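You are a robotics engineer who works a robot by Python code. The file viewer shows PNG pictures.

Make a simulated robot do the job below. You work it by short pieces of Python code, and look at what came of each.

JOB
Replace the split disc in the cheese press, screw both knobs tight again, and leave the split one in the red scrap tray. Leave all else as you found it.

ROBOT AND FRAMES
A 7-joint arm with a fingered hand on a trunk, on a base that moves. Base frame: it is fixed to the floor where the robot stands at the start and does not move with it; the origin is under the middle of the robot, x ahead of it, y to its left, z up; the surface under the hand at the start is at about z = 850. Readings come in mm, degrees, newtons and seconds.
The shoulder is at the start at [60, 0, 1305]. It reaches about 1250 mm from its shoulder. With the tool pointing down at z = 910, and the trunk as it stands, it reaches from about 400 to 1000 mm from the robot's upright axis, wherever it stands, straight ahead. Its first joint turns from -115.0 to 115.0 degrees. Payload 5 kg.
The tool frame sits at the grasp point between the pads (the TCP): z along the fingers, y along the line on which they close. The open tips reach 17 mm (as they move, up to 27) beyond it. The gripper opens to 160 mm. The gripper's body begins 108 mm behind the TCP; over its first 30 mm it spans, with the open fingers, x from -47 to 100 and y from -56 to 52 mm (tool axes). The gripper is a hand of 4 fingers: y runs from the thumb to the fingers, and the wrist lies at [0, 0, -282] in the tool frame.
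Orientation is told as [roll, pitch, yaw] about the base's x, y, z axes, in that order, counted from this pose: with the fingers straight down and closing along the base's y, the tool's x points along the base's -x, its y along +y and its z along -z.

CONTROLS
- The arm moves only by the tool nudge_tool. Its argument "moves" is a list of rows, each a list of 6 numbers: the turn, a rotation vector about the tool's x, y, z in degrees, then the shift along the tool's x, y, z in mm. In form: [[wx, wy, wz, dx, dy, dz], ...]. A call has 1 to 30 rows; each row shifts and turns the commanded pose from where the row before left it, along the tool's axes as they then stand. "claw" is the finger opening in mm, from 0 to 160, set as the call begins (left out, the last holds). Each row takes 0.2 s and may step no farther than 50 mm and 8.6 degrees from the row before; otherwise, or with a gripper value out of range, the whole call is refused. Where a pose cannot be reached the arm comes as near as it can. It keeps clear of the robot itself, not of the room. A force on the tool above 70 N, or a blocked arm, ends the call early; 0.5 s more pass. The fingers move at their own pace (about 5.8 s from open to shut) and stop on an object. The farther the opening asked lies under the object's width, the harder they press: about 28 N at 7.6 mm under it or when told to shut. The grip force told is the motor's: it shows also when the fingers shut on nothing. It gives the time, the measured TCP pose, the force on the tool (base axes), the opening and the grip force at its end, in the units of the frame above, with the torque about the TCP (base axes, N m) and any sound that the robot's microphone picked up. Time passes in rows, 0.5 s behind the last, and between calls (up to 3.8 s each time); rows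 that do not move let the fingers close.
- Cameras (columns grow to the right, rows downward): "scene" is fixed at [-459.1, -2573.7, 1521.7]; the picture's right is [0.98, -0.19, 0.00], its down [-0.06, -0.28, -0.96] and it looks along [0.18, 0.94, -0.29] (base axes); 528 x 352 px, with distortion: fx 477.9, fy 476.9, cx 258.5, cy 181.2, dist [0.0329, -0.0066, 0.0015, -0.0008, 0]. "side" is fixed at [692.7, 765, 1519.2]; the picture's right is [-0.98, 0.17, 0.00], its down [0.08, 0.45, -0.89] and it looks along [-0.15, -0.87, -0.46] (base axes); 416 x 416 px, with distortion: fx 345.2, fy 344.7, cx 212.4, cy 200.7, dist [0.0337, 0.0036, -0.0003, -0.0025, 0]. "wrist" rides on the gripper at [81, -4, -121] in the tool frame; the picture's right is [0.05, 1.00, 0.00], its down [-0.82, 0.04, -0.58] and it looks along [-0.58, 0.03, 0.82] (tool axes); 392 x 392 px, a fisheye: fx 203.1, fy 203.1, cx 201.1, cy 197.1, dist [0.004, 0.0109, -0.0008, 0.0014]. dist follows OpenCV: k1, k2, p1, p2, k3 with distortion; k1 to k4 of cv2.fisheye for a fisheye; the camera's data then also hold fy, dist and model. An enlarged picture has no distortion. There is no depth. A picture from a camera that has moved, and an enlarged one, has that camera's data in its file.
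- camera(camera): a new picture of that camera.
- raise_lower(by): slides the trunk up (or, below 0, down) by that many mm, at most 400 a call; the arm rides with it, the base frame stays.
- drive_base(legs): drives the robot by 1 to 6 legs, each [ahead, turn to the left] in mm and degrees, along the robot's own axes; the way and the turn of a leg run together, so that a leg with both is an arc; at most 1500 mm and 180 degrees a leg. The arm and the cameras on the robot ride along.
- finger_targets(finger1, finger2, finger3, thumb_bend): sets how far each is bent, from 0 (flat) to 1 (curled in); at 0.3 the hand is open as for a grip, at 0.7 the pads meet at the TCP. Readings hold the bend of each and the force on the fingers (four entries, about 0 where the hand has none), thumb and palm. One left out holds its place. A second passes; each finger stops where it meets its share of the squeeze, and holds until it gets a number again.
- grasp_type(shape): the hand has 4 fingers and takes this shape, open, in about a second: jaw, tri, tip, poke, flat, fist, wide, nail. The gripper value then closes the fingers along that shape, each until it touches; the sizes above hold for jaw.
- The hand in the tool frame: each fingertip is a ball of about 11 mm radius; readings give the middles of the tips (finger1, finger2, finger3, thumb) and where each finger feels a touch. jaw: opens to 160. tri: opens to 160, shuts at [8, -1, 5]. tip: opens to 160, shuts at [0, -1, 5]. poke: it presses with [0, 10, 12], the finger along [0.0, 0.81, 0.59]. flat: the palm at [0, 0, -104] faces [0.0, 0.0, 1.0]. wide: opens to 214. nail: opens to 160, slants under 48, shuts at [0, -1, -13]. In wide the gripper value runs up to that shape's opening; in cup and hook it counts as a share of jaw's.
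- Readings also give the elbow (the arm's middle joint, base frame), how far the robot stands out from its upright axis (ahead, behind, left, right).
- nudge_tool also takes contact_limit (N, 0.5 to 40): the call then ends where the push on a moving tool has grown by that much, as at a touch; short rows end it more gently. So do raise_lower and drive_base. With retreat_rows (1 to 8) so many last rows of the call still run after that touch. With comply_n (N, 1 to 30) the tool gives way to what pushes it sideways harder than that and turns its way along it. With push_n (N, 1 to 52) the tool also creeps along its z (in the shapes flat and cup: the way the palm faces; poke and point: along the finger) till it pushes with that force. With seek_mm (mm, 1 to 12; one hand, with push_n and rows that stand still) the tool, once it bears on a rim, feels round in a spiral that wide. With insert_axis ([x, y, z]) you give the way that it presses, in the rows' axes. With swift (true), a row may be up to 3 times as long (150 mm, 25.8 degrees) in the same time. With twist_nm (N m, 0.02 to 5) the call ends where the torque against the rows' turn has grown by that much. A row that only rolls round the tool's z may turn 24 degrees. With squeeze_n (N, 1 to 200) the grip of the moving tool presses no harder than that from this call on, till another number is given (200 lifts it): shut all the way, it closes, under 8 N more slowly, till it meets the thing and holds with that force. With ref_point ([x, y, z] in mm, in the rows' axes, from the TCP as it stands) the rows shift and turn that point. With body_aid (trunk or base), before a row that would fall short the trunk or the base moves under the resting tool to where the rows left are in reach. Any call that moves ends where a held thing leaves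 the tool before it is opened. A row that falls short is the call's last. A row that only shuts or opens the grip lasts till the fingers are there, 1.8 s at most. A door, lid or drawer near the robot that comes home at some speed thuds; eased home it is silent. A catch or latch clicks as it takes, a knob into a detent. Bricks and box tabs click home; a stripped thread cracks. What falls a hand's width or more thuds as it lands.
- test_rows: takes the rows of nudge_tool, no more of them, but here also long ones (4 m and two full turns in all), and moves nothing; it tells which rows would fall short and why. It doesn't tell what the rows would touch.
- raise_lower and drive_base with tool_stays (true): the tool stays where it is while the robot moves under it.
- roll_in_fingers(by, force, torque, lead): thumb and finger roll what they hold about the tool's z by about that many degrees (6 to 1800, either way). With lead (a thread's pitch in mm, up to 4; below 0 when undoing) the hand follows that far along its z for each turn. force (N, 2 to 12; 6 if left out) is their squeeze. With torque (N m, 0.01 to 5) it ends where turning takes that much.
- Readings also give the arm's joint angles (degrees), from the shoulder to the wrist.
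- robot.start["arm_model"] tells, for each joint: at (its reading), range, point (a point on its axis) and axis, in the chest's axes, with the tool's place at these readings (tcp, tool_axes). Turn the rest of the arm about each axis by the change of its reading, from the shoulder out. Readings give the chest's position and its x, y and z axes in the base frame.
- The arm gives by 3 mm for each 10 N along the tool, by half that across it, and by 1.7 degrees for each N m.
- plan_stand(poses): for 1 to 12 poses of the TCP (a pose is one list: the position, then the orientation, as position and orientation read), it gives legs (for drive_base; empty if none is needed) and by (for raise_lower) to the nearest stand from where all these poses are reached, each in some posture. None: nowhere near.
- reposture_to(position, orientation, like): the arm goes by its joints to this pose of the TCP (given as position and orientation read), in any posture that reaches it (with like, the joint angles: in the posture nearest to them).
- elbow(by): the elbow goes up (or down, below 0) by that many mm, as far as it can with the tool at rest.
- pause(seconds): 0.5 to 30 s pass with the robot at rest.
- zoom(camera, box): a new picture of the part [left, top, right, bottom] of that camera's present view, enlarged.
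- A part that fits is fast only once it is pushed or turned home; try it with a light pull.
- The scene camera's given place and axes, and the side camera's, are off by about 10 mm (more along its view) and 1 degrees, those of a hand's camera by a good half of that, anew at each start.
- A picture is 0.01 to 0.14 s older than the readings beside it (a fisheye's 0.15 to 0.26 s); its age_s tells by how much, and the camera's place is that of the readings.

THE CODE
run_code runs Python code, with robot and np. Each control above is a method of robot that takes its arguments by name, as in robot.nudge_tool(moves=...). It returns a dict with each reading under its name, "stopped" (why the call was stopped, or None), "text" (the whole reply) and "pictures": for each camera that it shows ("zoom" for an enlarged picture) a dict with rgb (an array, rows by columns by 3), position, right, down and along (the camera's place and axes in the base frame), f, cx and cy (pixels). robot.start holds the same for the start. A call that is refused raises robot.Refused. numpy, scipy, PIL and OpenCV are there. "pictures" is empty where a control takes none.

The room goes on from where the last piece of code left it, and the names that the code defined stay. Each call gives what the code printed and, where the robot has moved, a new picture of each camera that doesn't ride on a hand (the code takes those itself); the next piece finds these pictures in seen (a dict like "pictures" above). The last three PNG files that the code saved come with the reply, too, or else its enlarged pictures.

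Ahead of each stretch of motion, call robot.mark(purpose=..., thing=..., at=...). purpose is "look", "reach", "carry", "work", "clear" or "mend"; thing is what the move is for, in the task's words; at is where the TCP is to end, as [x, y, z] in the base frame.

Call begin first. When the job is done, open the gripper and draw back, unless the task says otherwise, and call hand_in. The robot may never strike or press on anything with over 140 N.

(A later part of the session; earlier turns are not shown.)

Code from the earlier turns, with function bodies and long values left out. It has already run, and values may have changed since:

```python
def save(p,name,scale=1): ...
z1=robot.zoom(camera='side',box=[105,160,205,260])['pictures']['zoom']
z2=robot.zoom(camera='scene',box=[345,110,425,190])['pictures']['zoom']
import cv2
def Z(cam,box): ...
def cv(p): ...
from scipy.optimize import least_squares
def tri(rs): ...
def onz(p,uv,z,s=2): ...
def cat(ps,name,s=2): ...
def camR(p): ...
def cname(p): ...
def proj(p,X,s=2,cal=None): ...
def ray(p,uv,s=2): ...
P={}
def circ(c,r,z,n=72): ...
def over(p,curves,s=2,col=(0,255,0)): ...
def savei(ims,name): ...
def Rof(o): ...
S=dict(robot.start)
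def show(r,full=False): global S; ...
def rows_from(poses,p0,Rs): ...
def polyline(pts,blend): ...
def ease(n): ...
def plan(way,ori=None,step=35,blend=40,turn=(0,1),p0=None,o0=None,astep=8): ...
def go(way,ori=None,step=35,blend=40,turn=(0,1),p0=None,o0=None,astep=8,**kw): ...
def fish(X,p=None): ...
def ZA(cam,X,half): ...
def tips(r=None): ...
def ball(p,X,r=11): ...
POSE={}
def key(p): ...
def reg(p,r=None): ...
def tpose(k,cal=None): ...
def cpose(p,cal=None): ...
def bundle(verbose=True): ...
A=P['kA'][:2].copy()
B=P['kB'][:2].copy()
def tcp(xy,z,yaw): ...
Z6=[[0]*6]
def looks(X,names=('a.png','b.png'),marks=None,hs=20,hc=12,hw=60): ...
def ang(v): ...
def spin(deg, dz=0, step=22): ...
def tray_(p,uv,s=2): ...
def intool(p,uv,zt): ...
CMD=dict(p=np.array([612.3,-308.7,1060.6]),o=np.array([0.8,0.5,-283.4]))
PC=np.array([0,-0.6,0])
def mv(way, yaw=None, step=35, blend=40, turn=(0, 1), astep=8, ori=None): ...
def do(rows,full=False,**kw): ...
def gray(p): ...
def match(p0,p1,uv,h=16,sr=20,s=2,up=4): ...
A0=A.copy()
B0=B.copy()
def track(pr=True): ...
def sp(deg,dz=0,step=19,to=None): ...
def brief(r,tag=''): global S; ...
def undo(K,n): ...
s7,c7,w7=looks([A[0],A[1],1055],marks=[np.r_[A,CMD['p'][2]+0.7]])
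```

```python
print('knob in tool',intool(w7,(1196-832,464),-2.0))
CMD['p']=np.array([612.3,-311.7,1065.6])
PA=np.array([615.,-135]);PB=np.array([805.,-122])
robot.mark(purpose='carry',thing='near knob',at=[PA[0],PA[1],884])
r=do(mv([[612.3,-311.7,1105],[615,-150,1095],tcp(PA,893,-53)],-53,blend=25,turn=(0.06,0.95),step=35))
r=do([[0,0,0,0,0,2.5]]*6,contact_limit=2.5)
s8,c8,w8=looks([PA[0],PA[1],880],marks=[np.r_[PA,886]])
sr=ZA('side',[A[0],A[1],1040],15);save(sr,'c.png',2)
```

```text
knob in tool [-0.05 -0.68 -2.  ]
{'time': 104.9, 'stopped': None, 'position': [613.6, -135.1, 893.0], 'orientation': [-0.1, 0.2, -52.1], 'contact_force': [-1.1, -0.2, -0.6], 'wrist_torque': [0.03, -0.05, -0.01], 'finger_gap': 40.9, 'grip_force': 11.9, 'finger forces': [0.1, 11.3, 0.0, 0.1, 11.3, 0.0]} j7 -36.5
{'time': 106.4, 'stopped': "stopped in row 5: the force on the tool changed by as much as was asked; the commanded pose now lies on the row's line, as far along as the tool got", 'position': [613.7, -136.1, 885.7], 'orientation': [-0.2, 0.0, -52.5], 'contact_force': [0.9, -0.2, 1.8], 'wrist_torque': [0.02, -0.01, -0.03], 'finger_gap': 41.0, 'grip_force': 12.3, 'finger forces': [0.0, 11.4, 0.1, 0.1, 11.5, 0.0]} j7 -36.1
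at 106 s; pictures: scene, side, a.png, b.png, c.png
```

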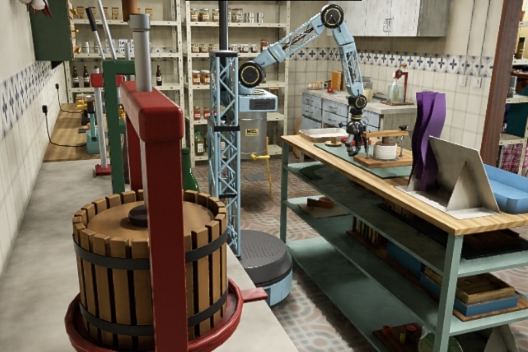

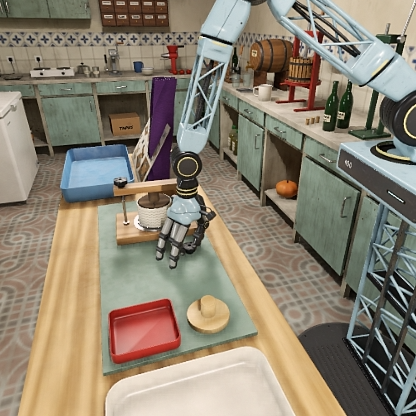

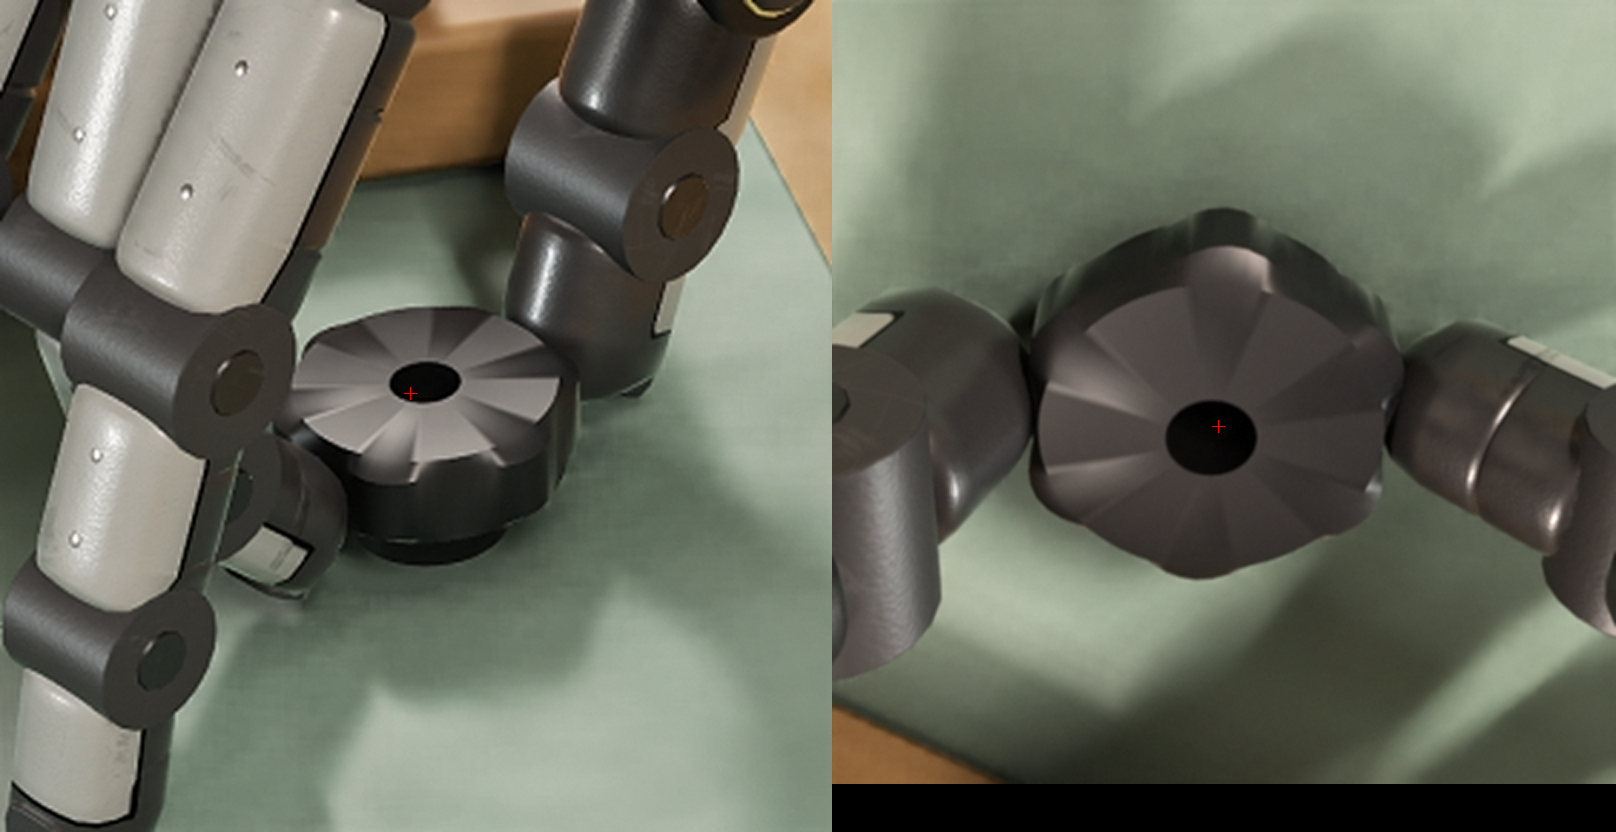

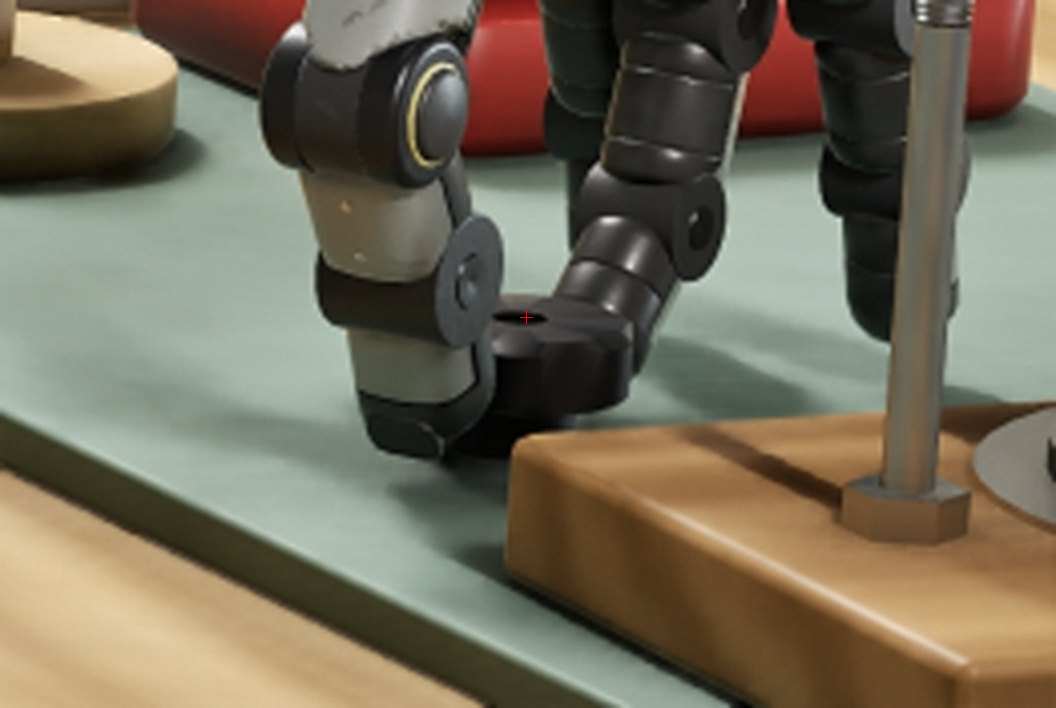

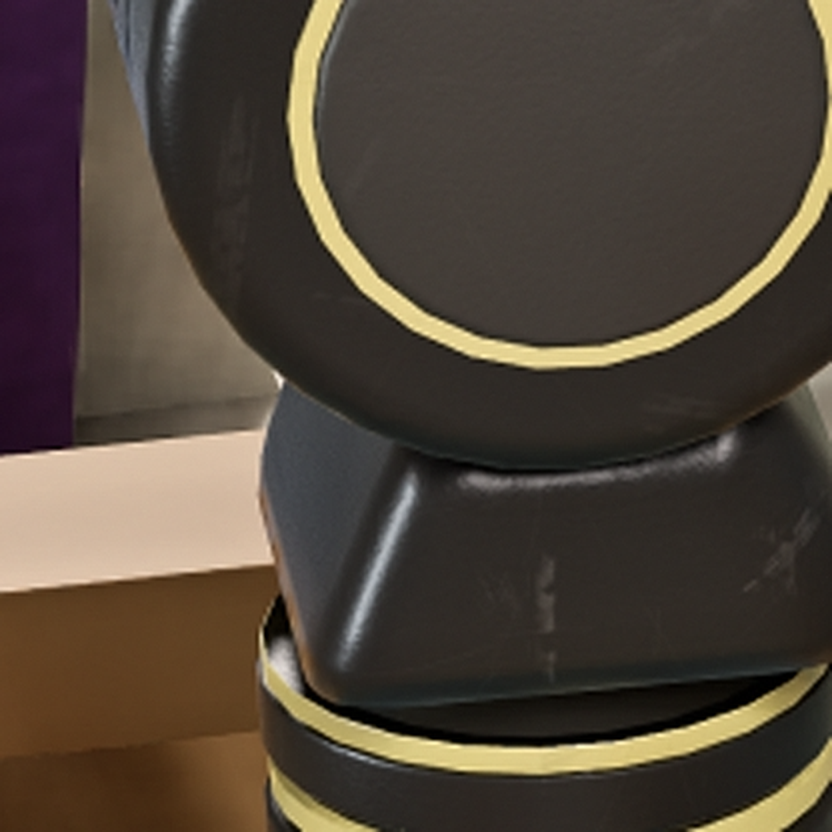

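```python
X,e=tri([ray(s8,(425,382)),ray(c8,(520,316))]);print(X,e);PA=X[:2].copy();ZPK=X[2]
CMD=dict(p=np.array([613.6,-136.3,885.]),o=np.array([-0.1,0.1,-52.5]))
robot.mark(purpose='clear',thing='near knob',at=[613.6,-136.3,920])
do(Z6,claw=56)
robot.mark(purpose='reach',thing='far knob',at=[B[0],B[1],1056])
rows=mv([[613.6,-136.3,1105],[B[0],B[1],1125],tcp(B,1090,-266)],-266,blend=70,turn=(0.04,1),step=45,astep=8.5)
print(len(rows),robot.test_rows(moves=rows[:30])['text'])
r=do(rows,claw=58)
s9,c9,w9=looks([B[0],B[1],1058],marks=[P['kB']])
sr=ZA('side',[A[0],A[1],1040],15);cr=ZA('scene',[A[0],A[1],1040],10);savei([over(sr,[]),over(cr,[])],'c.png')
```

```text
[ 612.8  -136.74  886.59] [0.26 0.26]
{'time': 108.1, 'stopped': None, 'position': [613.7, -136.1, 885.4], 'orientation': [-0.2, 0.0, -52.5], 'contact_force': [-0.1, 0.8, 0.1], 'wrist_torque': [-0.01, -0.01, 0.03], 'finger_gap': 55.6, 'grip_force': 0.1, 'finger forces': [0.1, 0.0, 0.0, 0.0, 0.1, 0.1]} j7 -36.1
    {'mean force': [-0.13, 0.04, 0.51]}
29 every row is in reach
fingertips at the last pose, as now bent (base frame): [[690.0, -333.0, 1104.0], [773.0, -297.0, 1084.0], [687.0, -274.0, 1103.0], [852.0, -292.0, 1087.0]]
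{'time': 114.4, 'stopped': None, 'position': [811.6, -294.4, 1090.6], 'orientation': [-0.1, 0.0, 94.1], 'contact_force': [0.2, 0.1, -0.1], 'wrist_torque': [0.0, -0.01, -0.01], 'finger_gap': 56.9, 'grip_force': 0.0, 'finger forces': [0.0, 0.0, 0.1, 0.0, 0.1, 0.0]} j7 131.3
at 114 s; pictures: scene, side, a.png, b.png, c.png
```

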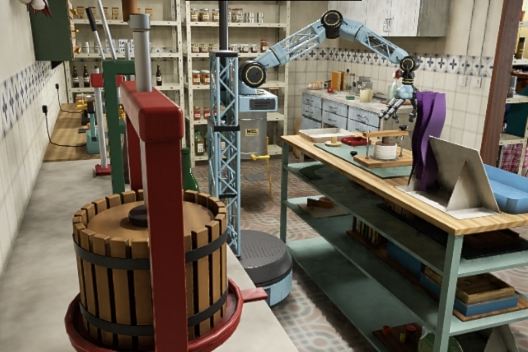

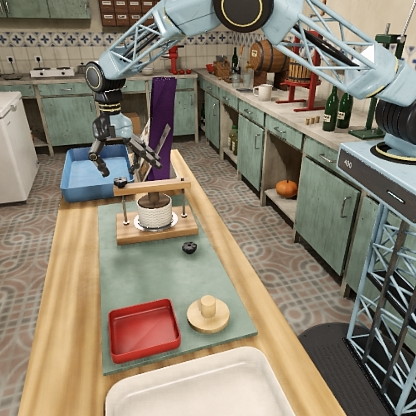

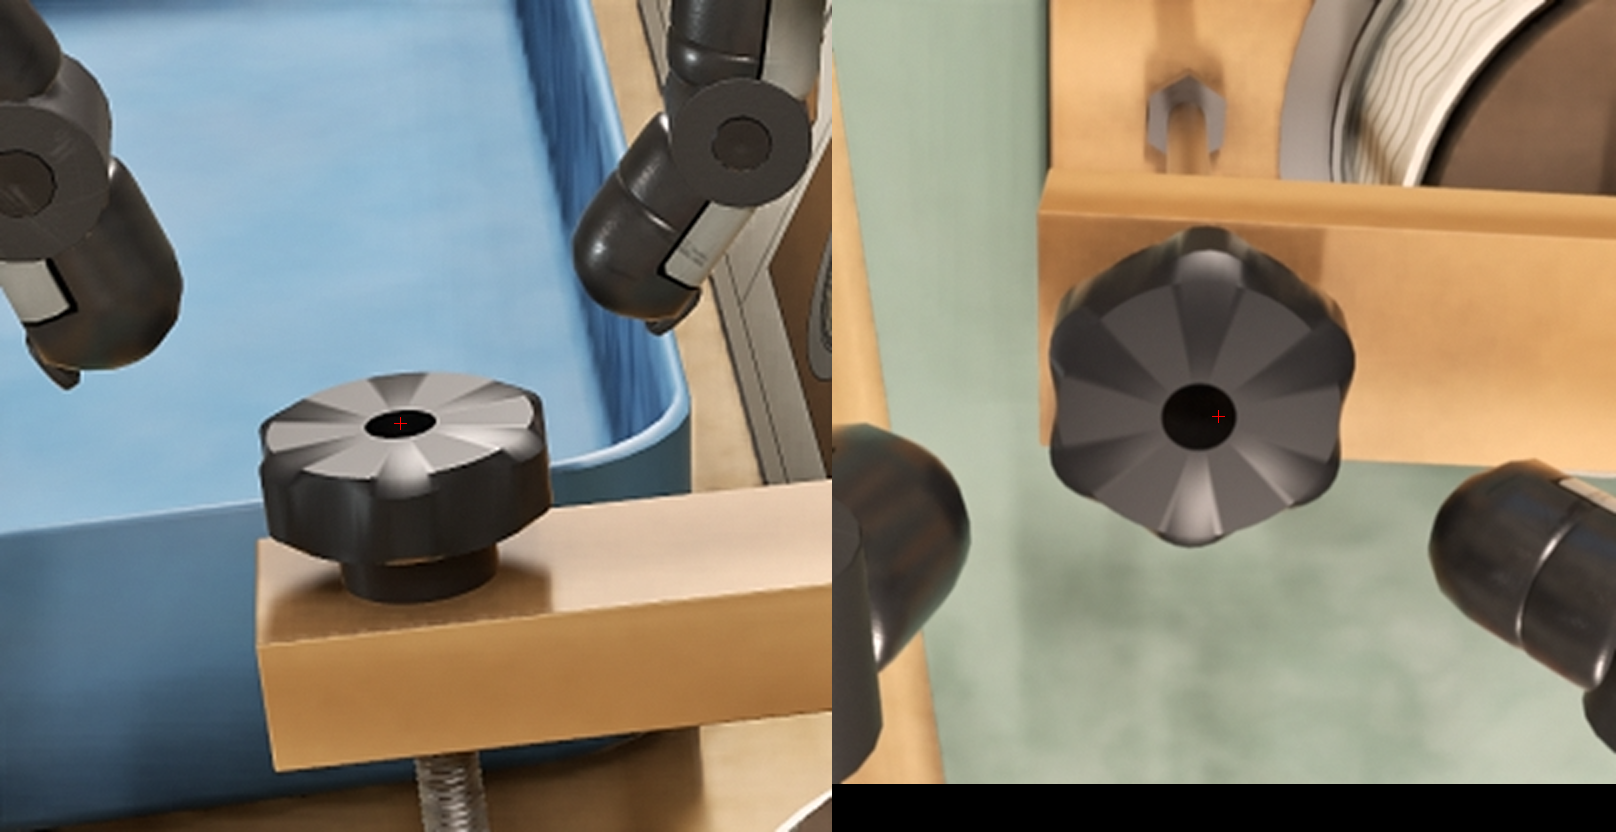

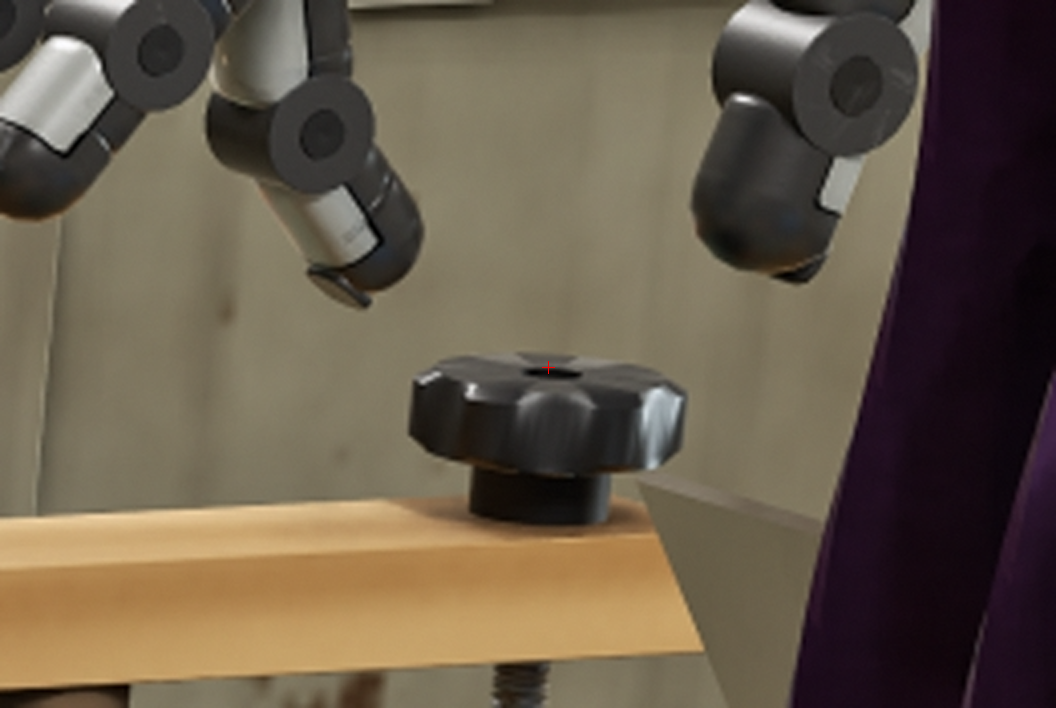

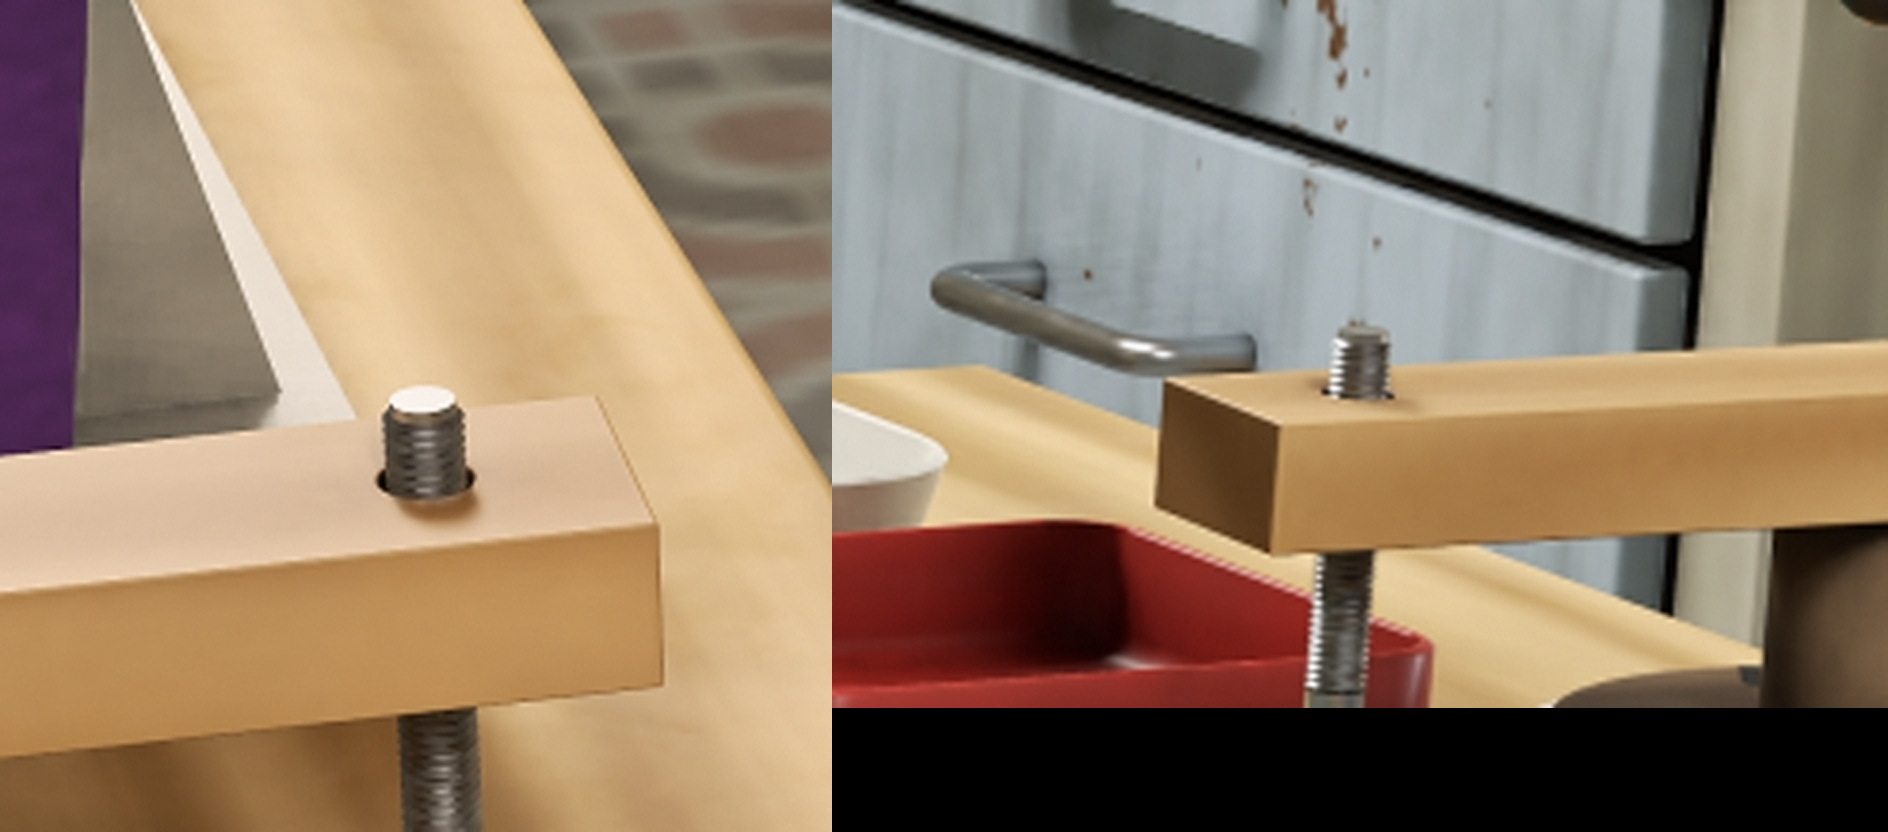

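```python
print('rod top',tri([ray(sr,(422,399)),ray(cr,(1362-832,331))]))
print(intool(w9,(1199-832,416),32.3),POSE[key(w9)]['t'])
def tipfit(s,us,c,uc):
    # hand position from the two pinch tips seen in the fixed cameras; y taken from the tracked pose
    Rt=Rof(CMD['o']);ft=np.array(S['fingertips'])[[1,3]].copy();ft[:,0]=0;ft[:,2]=[5.8,4.4]
    f=lambda x:np.r_[(proj(s,x+ft@Rt.T)-us).ravel(),(proj(c,x+ft@Rt.T)-uc).ravel()]
    o=least_squares(f,CMD['p']);return o.x,o.fun
print(tipfit(s9,np.array([(641,252),(108,297)]),c9,np.array([(361,231),(757,206)])))
# hand position from the wrist picture
def wfit(p,obs,o=None):
    Rt=Rof(CMD['o'] if o is None else o);rs=[]
    for X,uv in obs:
        oc,d=tray_(p,uv);rs.append((np.array(X)-Rt@oc,Rt@d))
    return tri(rs)
print(wfit(w9,[(P['kB'],(1199-832,416)),(P['bar+-'],(1040-832,211)),(P['bar++'],(1040-832,444))]))
```

```text
rod top (array([ 611.93, -312.57, 1042.54]), array([0.23, 0.23]))
[ 3.03 -0.57 32.3 ] [ 813.9  -293.52 1090.59]
(array([ 811.32, -294.82, 1089.15]), array([ 0.38,  0.36, -2.95, -3.17, -1.2 ,  2.31, -1.84,  0.9 ]))
(array([ 811.31, -293.49, 1090.17]), array([0.25, 0.22, 0.25]))
at 114 s; pictures: none, as the robot has not moved
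```

```python
CMD['p']=np.array([811.4,-294.0,1090.]);CMD['o']=np.array([-0.1,0,-265.9])
do(mv([tcp(B,1055.8,-266)],-266,step=12),claw=52)
robot.mark(purpose='work',thing='far knob (unscrew)',at=[B[0],B[1],1065])
r=brief(robot.nudge_tool(moves=Z6*2+sp(330,1.3+1.5)+Z6*3,claw=32,squeeze_n=24,ref_point=PC.tolist(),twist_nm=1.0),'turn')
print(track())
s9,c9,w9=looks([B[0],B[1],1058],marks=[P['kB']])
```

```text
{'time': 116.0, 'stopped': None, 'position': [813.3, -298.0, 1056.3], 'orientation': [-0.1, 0.0, 94.2], 'contact_force': [0.1, 0.7, -0.3], 'wrist_torque': [0.01, -0.04, 0.02], 'finger_gap': 51.1, 'grip_force': 0.1, 'finger forces': [0.1, 0.0, 0.1, 0.1, 0.0, 0.0]} j7 130.5
turn 121.7 None [ 811.3 -298.  1056.8] [ 0.3  0.2 64.3] F [-1.14  0.91 -3.66] T [ 0.04  0.04 -0.04] gap 39.6 []
shift [-0.15 -1.22] res [0.09 0.06 0.12 0.02] 0.99 0.99
shift [-0.03 -0.27] res [0.11 0.16 0.17 0.11] 0.99 1.0
[array([ 611.93, -312.22]), array([ 812.06, -297.09])]
at 122 s; pictures: scene, side, a.png, b.png
```

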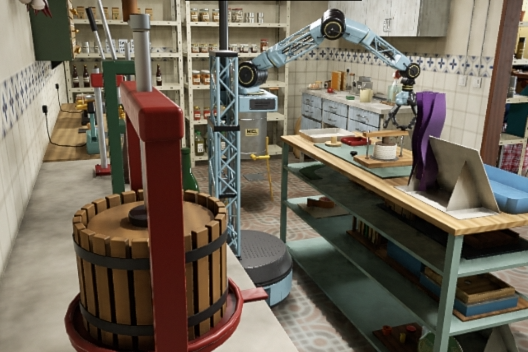

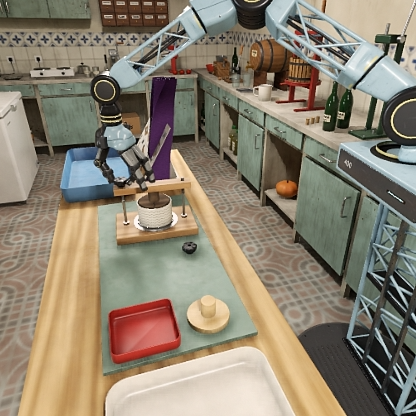

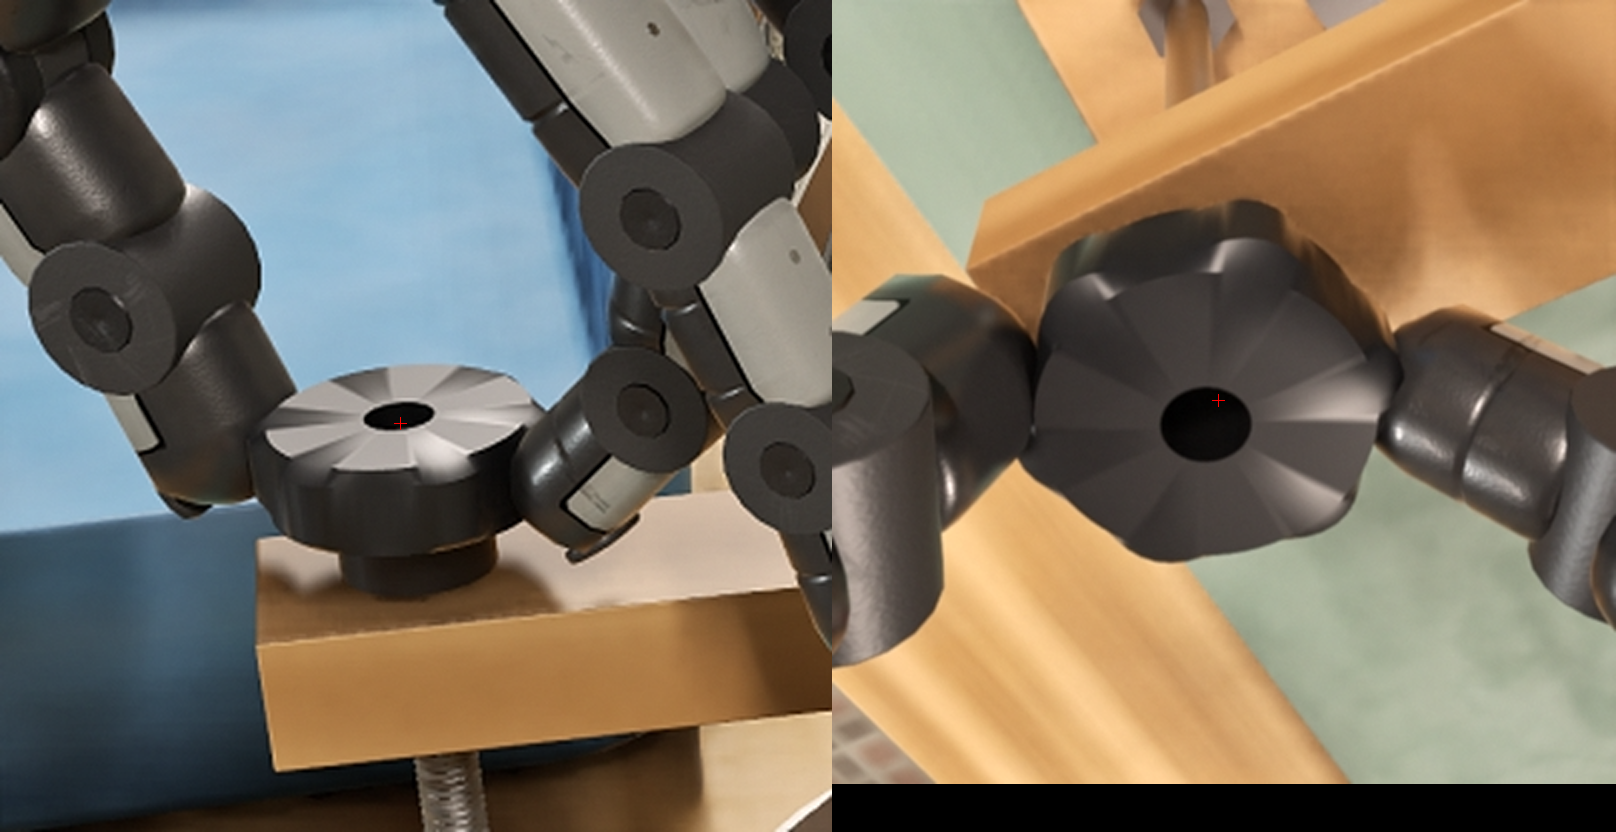

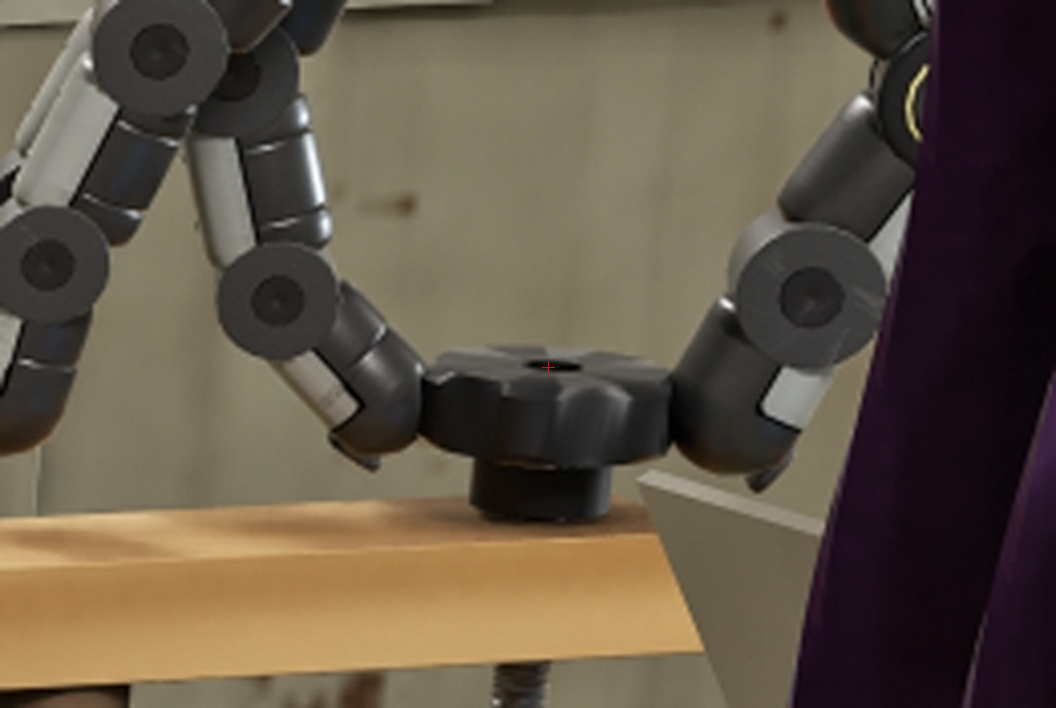

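```python
undo(np.array([812.05,-296.8]),5)
print(track(),CMD)
s9,c9,w9=looks([B[0],B[1],1058],marks=[P['kB']])
```

```text
back 127.8 None [ 811.6 -298.1 1056.8] [ 0.  -0.1 63.7] F [ 0.1  0.5 -0.3] T [ 0.03  0.   -0.03] gap 55.8 []
turn 134.0 None [ 812.  -297.2 1059.3] [-0.1  0.2 64.3] F [-1.63  0.71 -5.63] T [ 0.03  0.03 -0.01] gap 41.4 []
back 140.4 None [ 811.8 -296.4 1059.4] [ 0.   0.1 63.9] F [ 0.2 -0.3  0.3] T [-0.02  0.02 -0.02] gap 55.2 []
turn 146.5 None [ 811.8 -298.3 1062. ] [ 0.1  0.3 64.5] F [-1.3   0.87 -2.33] T [ 0.    0.05 -0.03] gap 41.2 []
back 151.9 None [ 811.7 -297.9 1061.8] [-0.2  0.3 64.2] F [1.  0.2 0.1] T [-0.05  0.    0.04] gap 55.4 []
turn 158.1 None [ 813.2 -297.7 1064.1] [ 0.   0.3 64.1] F [ 1.97 -0.22 -4.62] T [ 0.01  0.01 -0.03] gap 39.4 []
back 164.2 None [ 812.2 -297.5 1062.9] [-0.2  0.  64.1] F [-0.4  0.   1.2] T [ 0.02 -0.01  0.01] gap 54.4 []
turn 170.4 None [ 813.5 -297.9 1066.9] [ 0.   0.1 64.3] F [-0.18  0.03 -0.67] T [-0.03 -0.03 -0.03] gap 39.3 []
shift [ 0.08 -1.29] res [0.03 0.03 0.04 0.03] 0.98 0.99
shift [ 0.05 -0.42] res [-0.06 -0.01 -0.09  0.17] 0.99 0.99
[array([ 612.17, -312.29]), array([ 812.14, -297.24])] {'p': array([ 811.51, -296.54, 1064.6 ]), 'o': array([ 0.,  0., 64.])}
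at 170 s; pictures: scene, side, a.png, b.png
```

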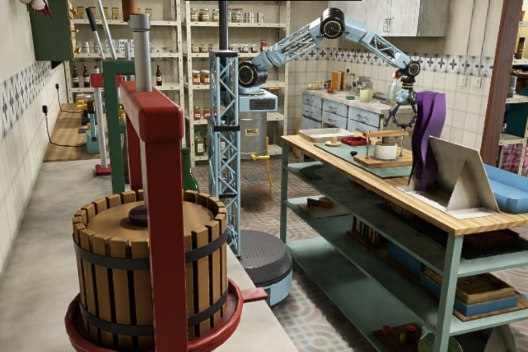

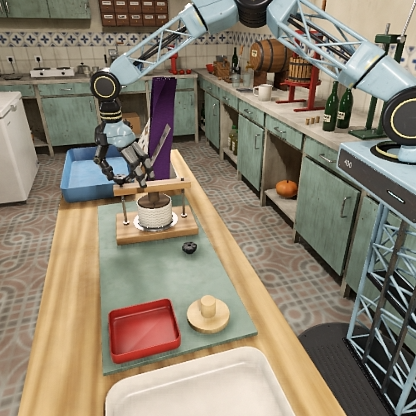

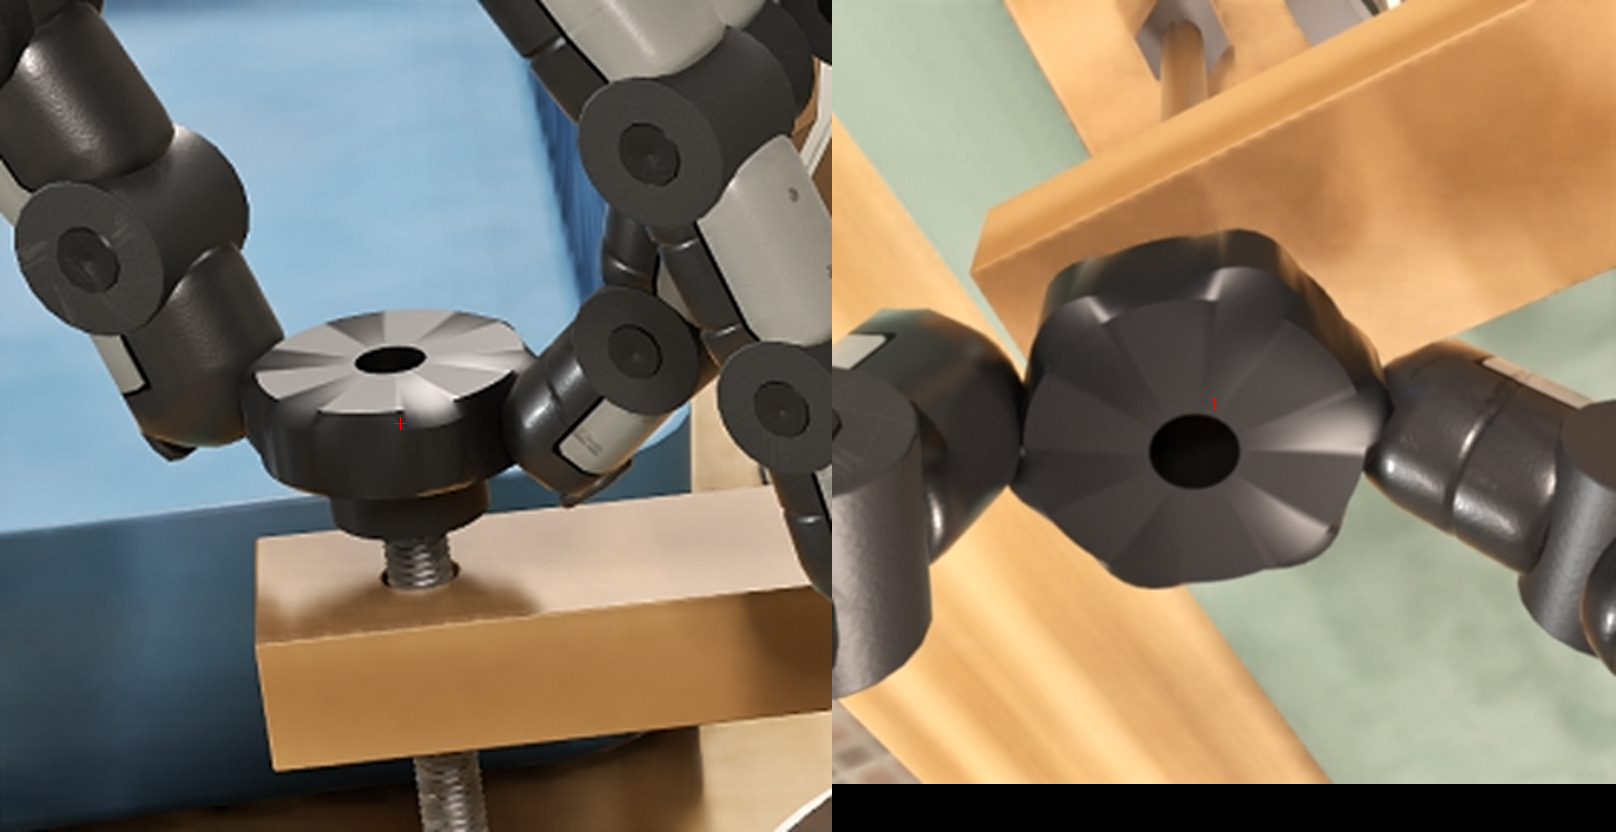

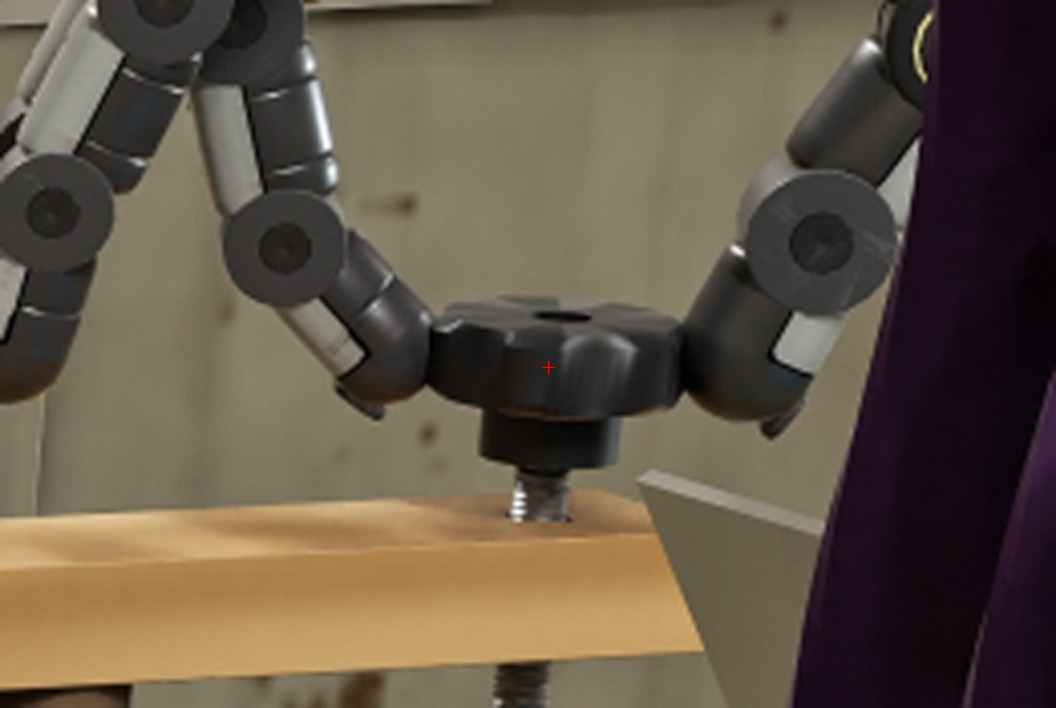

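```python
CMD['p']=np.array([812.8,-297.4,1066.2]);CMD['o']=np.array([0,0.1,64.3])
robot.mark(purpose='carry',thing='far knob',at=[PB[0],PB[1],885])
r=do(mv([[812.8,-297.4,1102],[806,-140,1090],tcp(PB,891,4.3)],4.3,blend=25,turn=(0.06,0.95),step=38))
r=do([[0,0,0,0,0,2.5]]*6,contact_limit=2.5)
s8,c8,w8=looks([PB[0],PB[1],880],marks=[np.r_[PB,886.6]])
```

```text
{'time': 173.6, 'stopped': None, 'position': [803.9, -122.7, 892.4], 'orientation': [0.2, 0.1, 4.5], 'contact_force': [0.8, 0.5, 0.2], 'wrist_torque': [-0.02, -0.04, 0.01], 'finger_gap': 39.3, 'grip_force': 11.7, 'finger forces': [0.1, 11.6, 0.0, 0.1, 11.8, 0.0]} j7 -87.7
{'time': 175.0, 'stopped': "stopped in row 4: the force on the tool changed by as much as was asked; the commanded pose now lies on the row's line, as far along as the tool got", 'position': [805.0, -121.8, 885.9], 'orientation': [0.2, 0.2, 4.5], 'contact_force': [0.4, 0.0, 0.8], 'wrist_torque': [0.0, 0.0, 0.04], 'finger_gap': 39.3, 'grip_force': 12.4, 'finger forces': [0.0, 12.1, 0.0, 0.0, 12.0, 0.0]} j7 -87.6
at 175 s; pictures: scene, side, a.png, b.png
```

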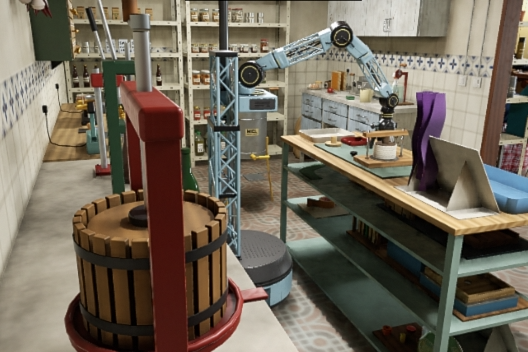

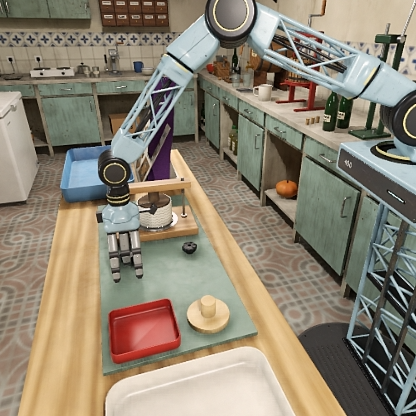

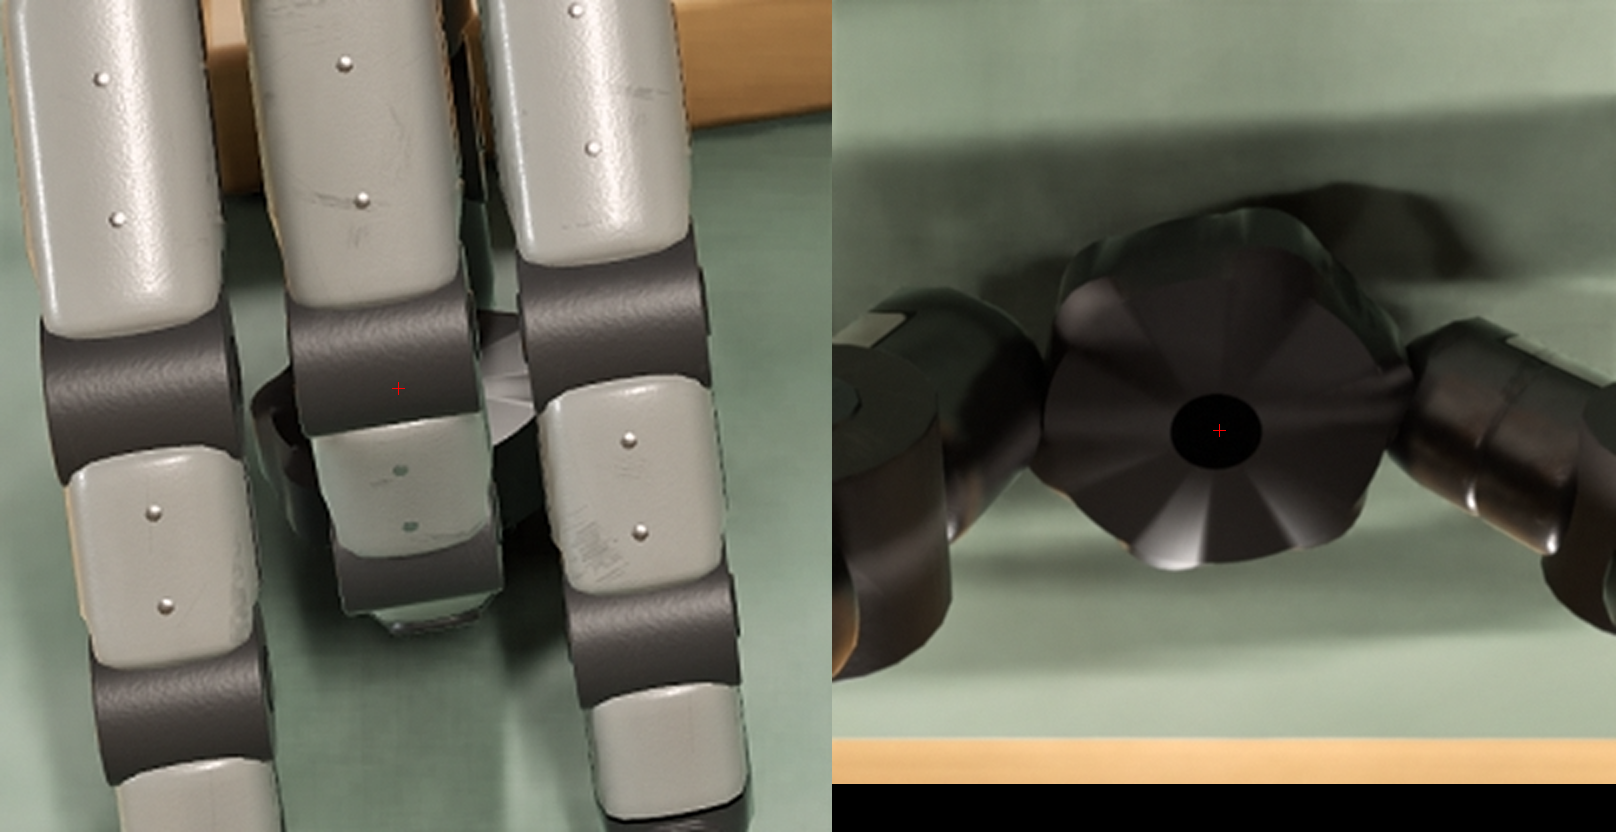

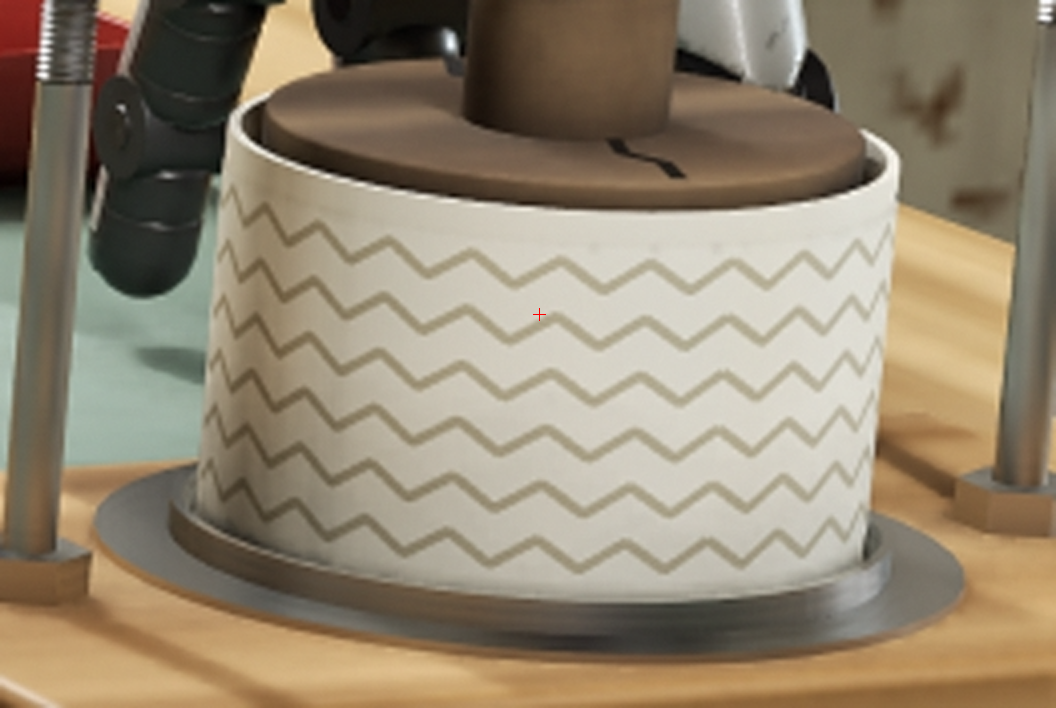

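```python
CMD=dict(p=np.array([804.8,-121.8,885.6]),o=np.array([0.15,0.15,4.5]))
robot.mark(purpose='clear',thing='far knob',at=[804.8,-121.8,920])
do(Z6,claw=56)
A,B=np.array([612.1,-312.4]),np.array([812.1,-297.2]);C=(A+B)/2;YB=ang(B-A);print(C,YB)
robot.mark(purpose='reach',thing='cross bar of the cheese press',at=[C[0],C[1],1027])
r=do(mv([[804.8,-121.8,1100],[730,-275,1105],tcp(C,1085,YB)],YB,blend=70,step=42),claw=90)
r=show(robot.grasp_type(shape='jaw'),True)
wb=Z('wrist',[120,20,300,250])
sa=ZA('side',[A[0],A[1],1040],15);ca=ZA('scene',[A[0],A[1],1040],10);sb=ZA('side',[B[0],B[1],1040],15);cb=ZA('scene',[B[0],B[1],1040],10)
m=[np.r_[A,1042.5],np.r_[B,1042.5]]
savei([over(wb,m)],'a.png');savei([over(sa,m),over(ca,m)],'b.png');savei([over(sb,m),over(cb,m)],'c.png')
```

```text
{'time': 176.7, 'stopped': None, 'position': [805.1, -121.8, 885.8], 'orientation': [0.2, 0.2, 4.5], 'contact_force': [0.2, 0.2, -1.0], 'wrist_torque': [0.03, 0.0, -0.03], 'finger_gap': 55.9, 'grip_force': 0.1, 'finger forces': [0.0, 0.1, 0.0, 0.1, 0.0, 0.0]} j7 -87.7
    {'mean force': [0.13, -0.07, 0.66]}
[ 712.1 -304.8] 4.346124354602426
{'time': 179.7, 'stopped': None, 'position': [708.3, -303.4, 1083.2], 'orientation': [-0.1, 0.1, 4.5], 'contact_force': [-0.3, 0.6, 0.0], 'wrist_torque': [-0.02, -0.01, 0.03], 'finger_gap': 89.1, 'grip_force': 0.1, 'finger forces': [0.0, 0.0, 0.0, 0.1, 0.0, 0.1]} j7 -105.2
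time: 180.6
position: [708.5, -303.0, 1083.2]
orientation: [-0.2, 0.1, 4.5]
contact_force: [-0.2, 0.0, 0.2]
wrist_torque: [0.03, 0.0, 0.0]
finger_gap: 159.9
grip_force: 0.0
shape: jaw
bend: [0.29, 0.31, 0.29, 0.3]
finger forces: [0.0, 0.1, 0.0, 0.0, 0.0, 0.0]
fingertips: [[30.1, 91.6, 5.6], [-0.2, 87.8, 6.7], [-29.3, 92.1, 6.2], [-0.5, -92.4, 5.0]]
joint angles: [39.2, 42.1, 20.5, 93.9, -19.0, 47.4, -105.1]
elbow: [351.6, -218.0, 1648.2]
trunk travel left (down, up): [-660.0, 330.0]
robot x, y, heading: [-0.8, 2.0, -0.3]
stands out: [771.0, 310.0, 350.0, 412.0]
chest position: [0.3, -0.6, 1304.2]
chest axes: [[1.0, 0.0, -0.0001], [0.0, 1.0, 0.0001], [0.0001, -0.0001, 1.0]]
at 181 s; pictures: scene, side, a.png, b.png, c.png
```

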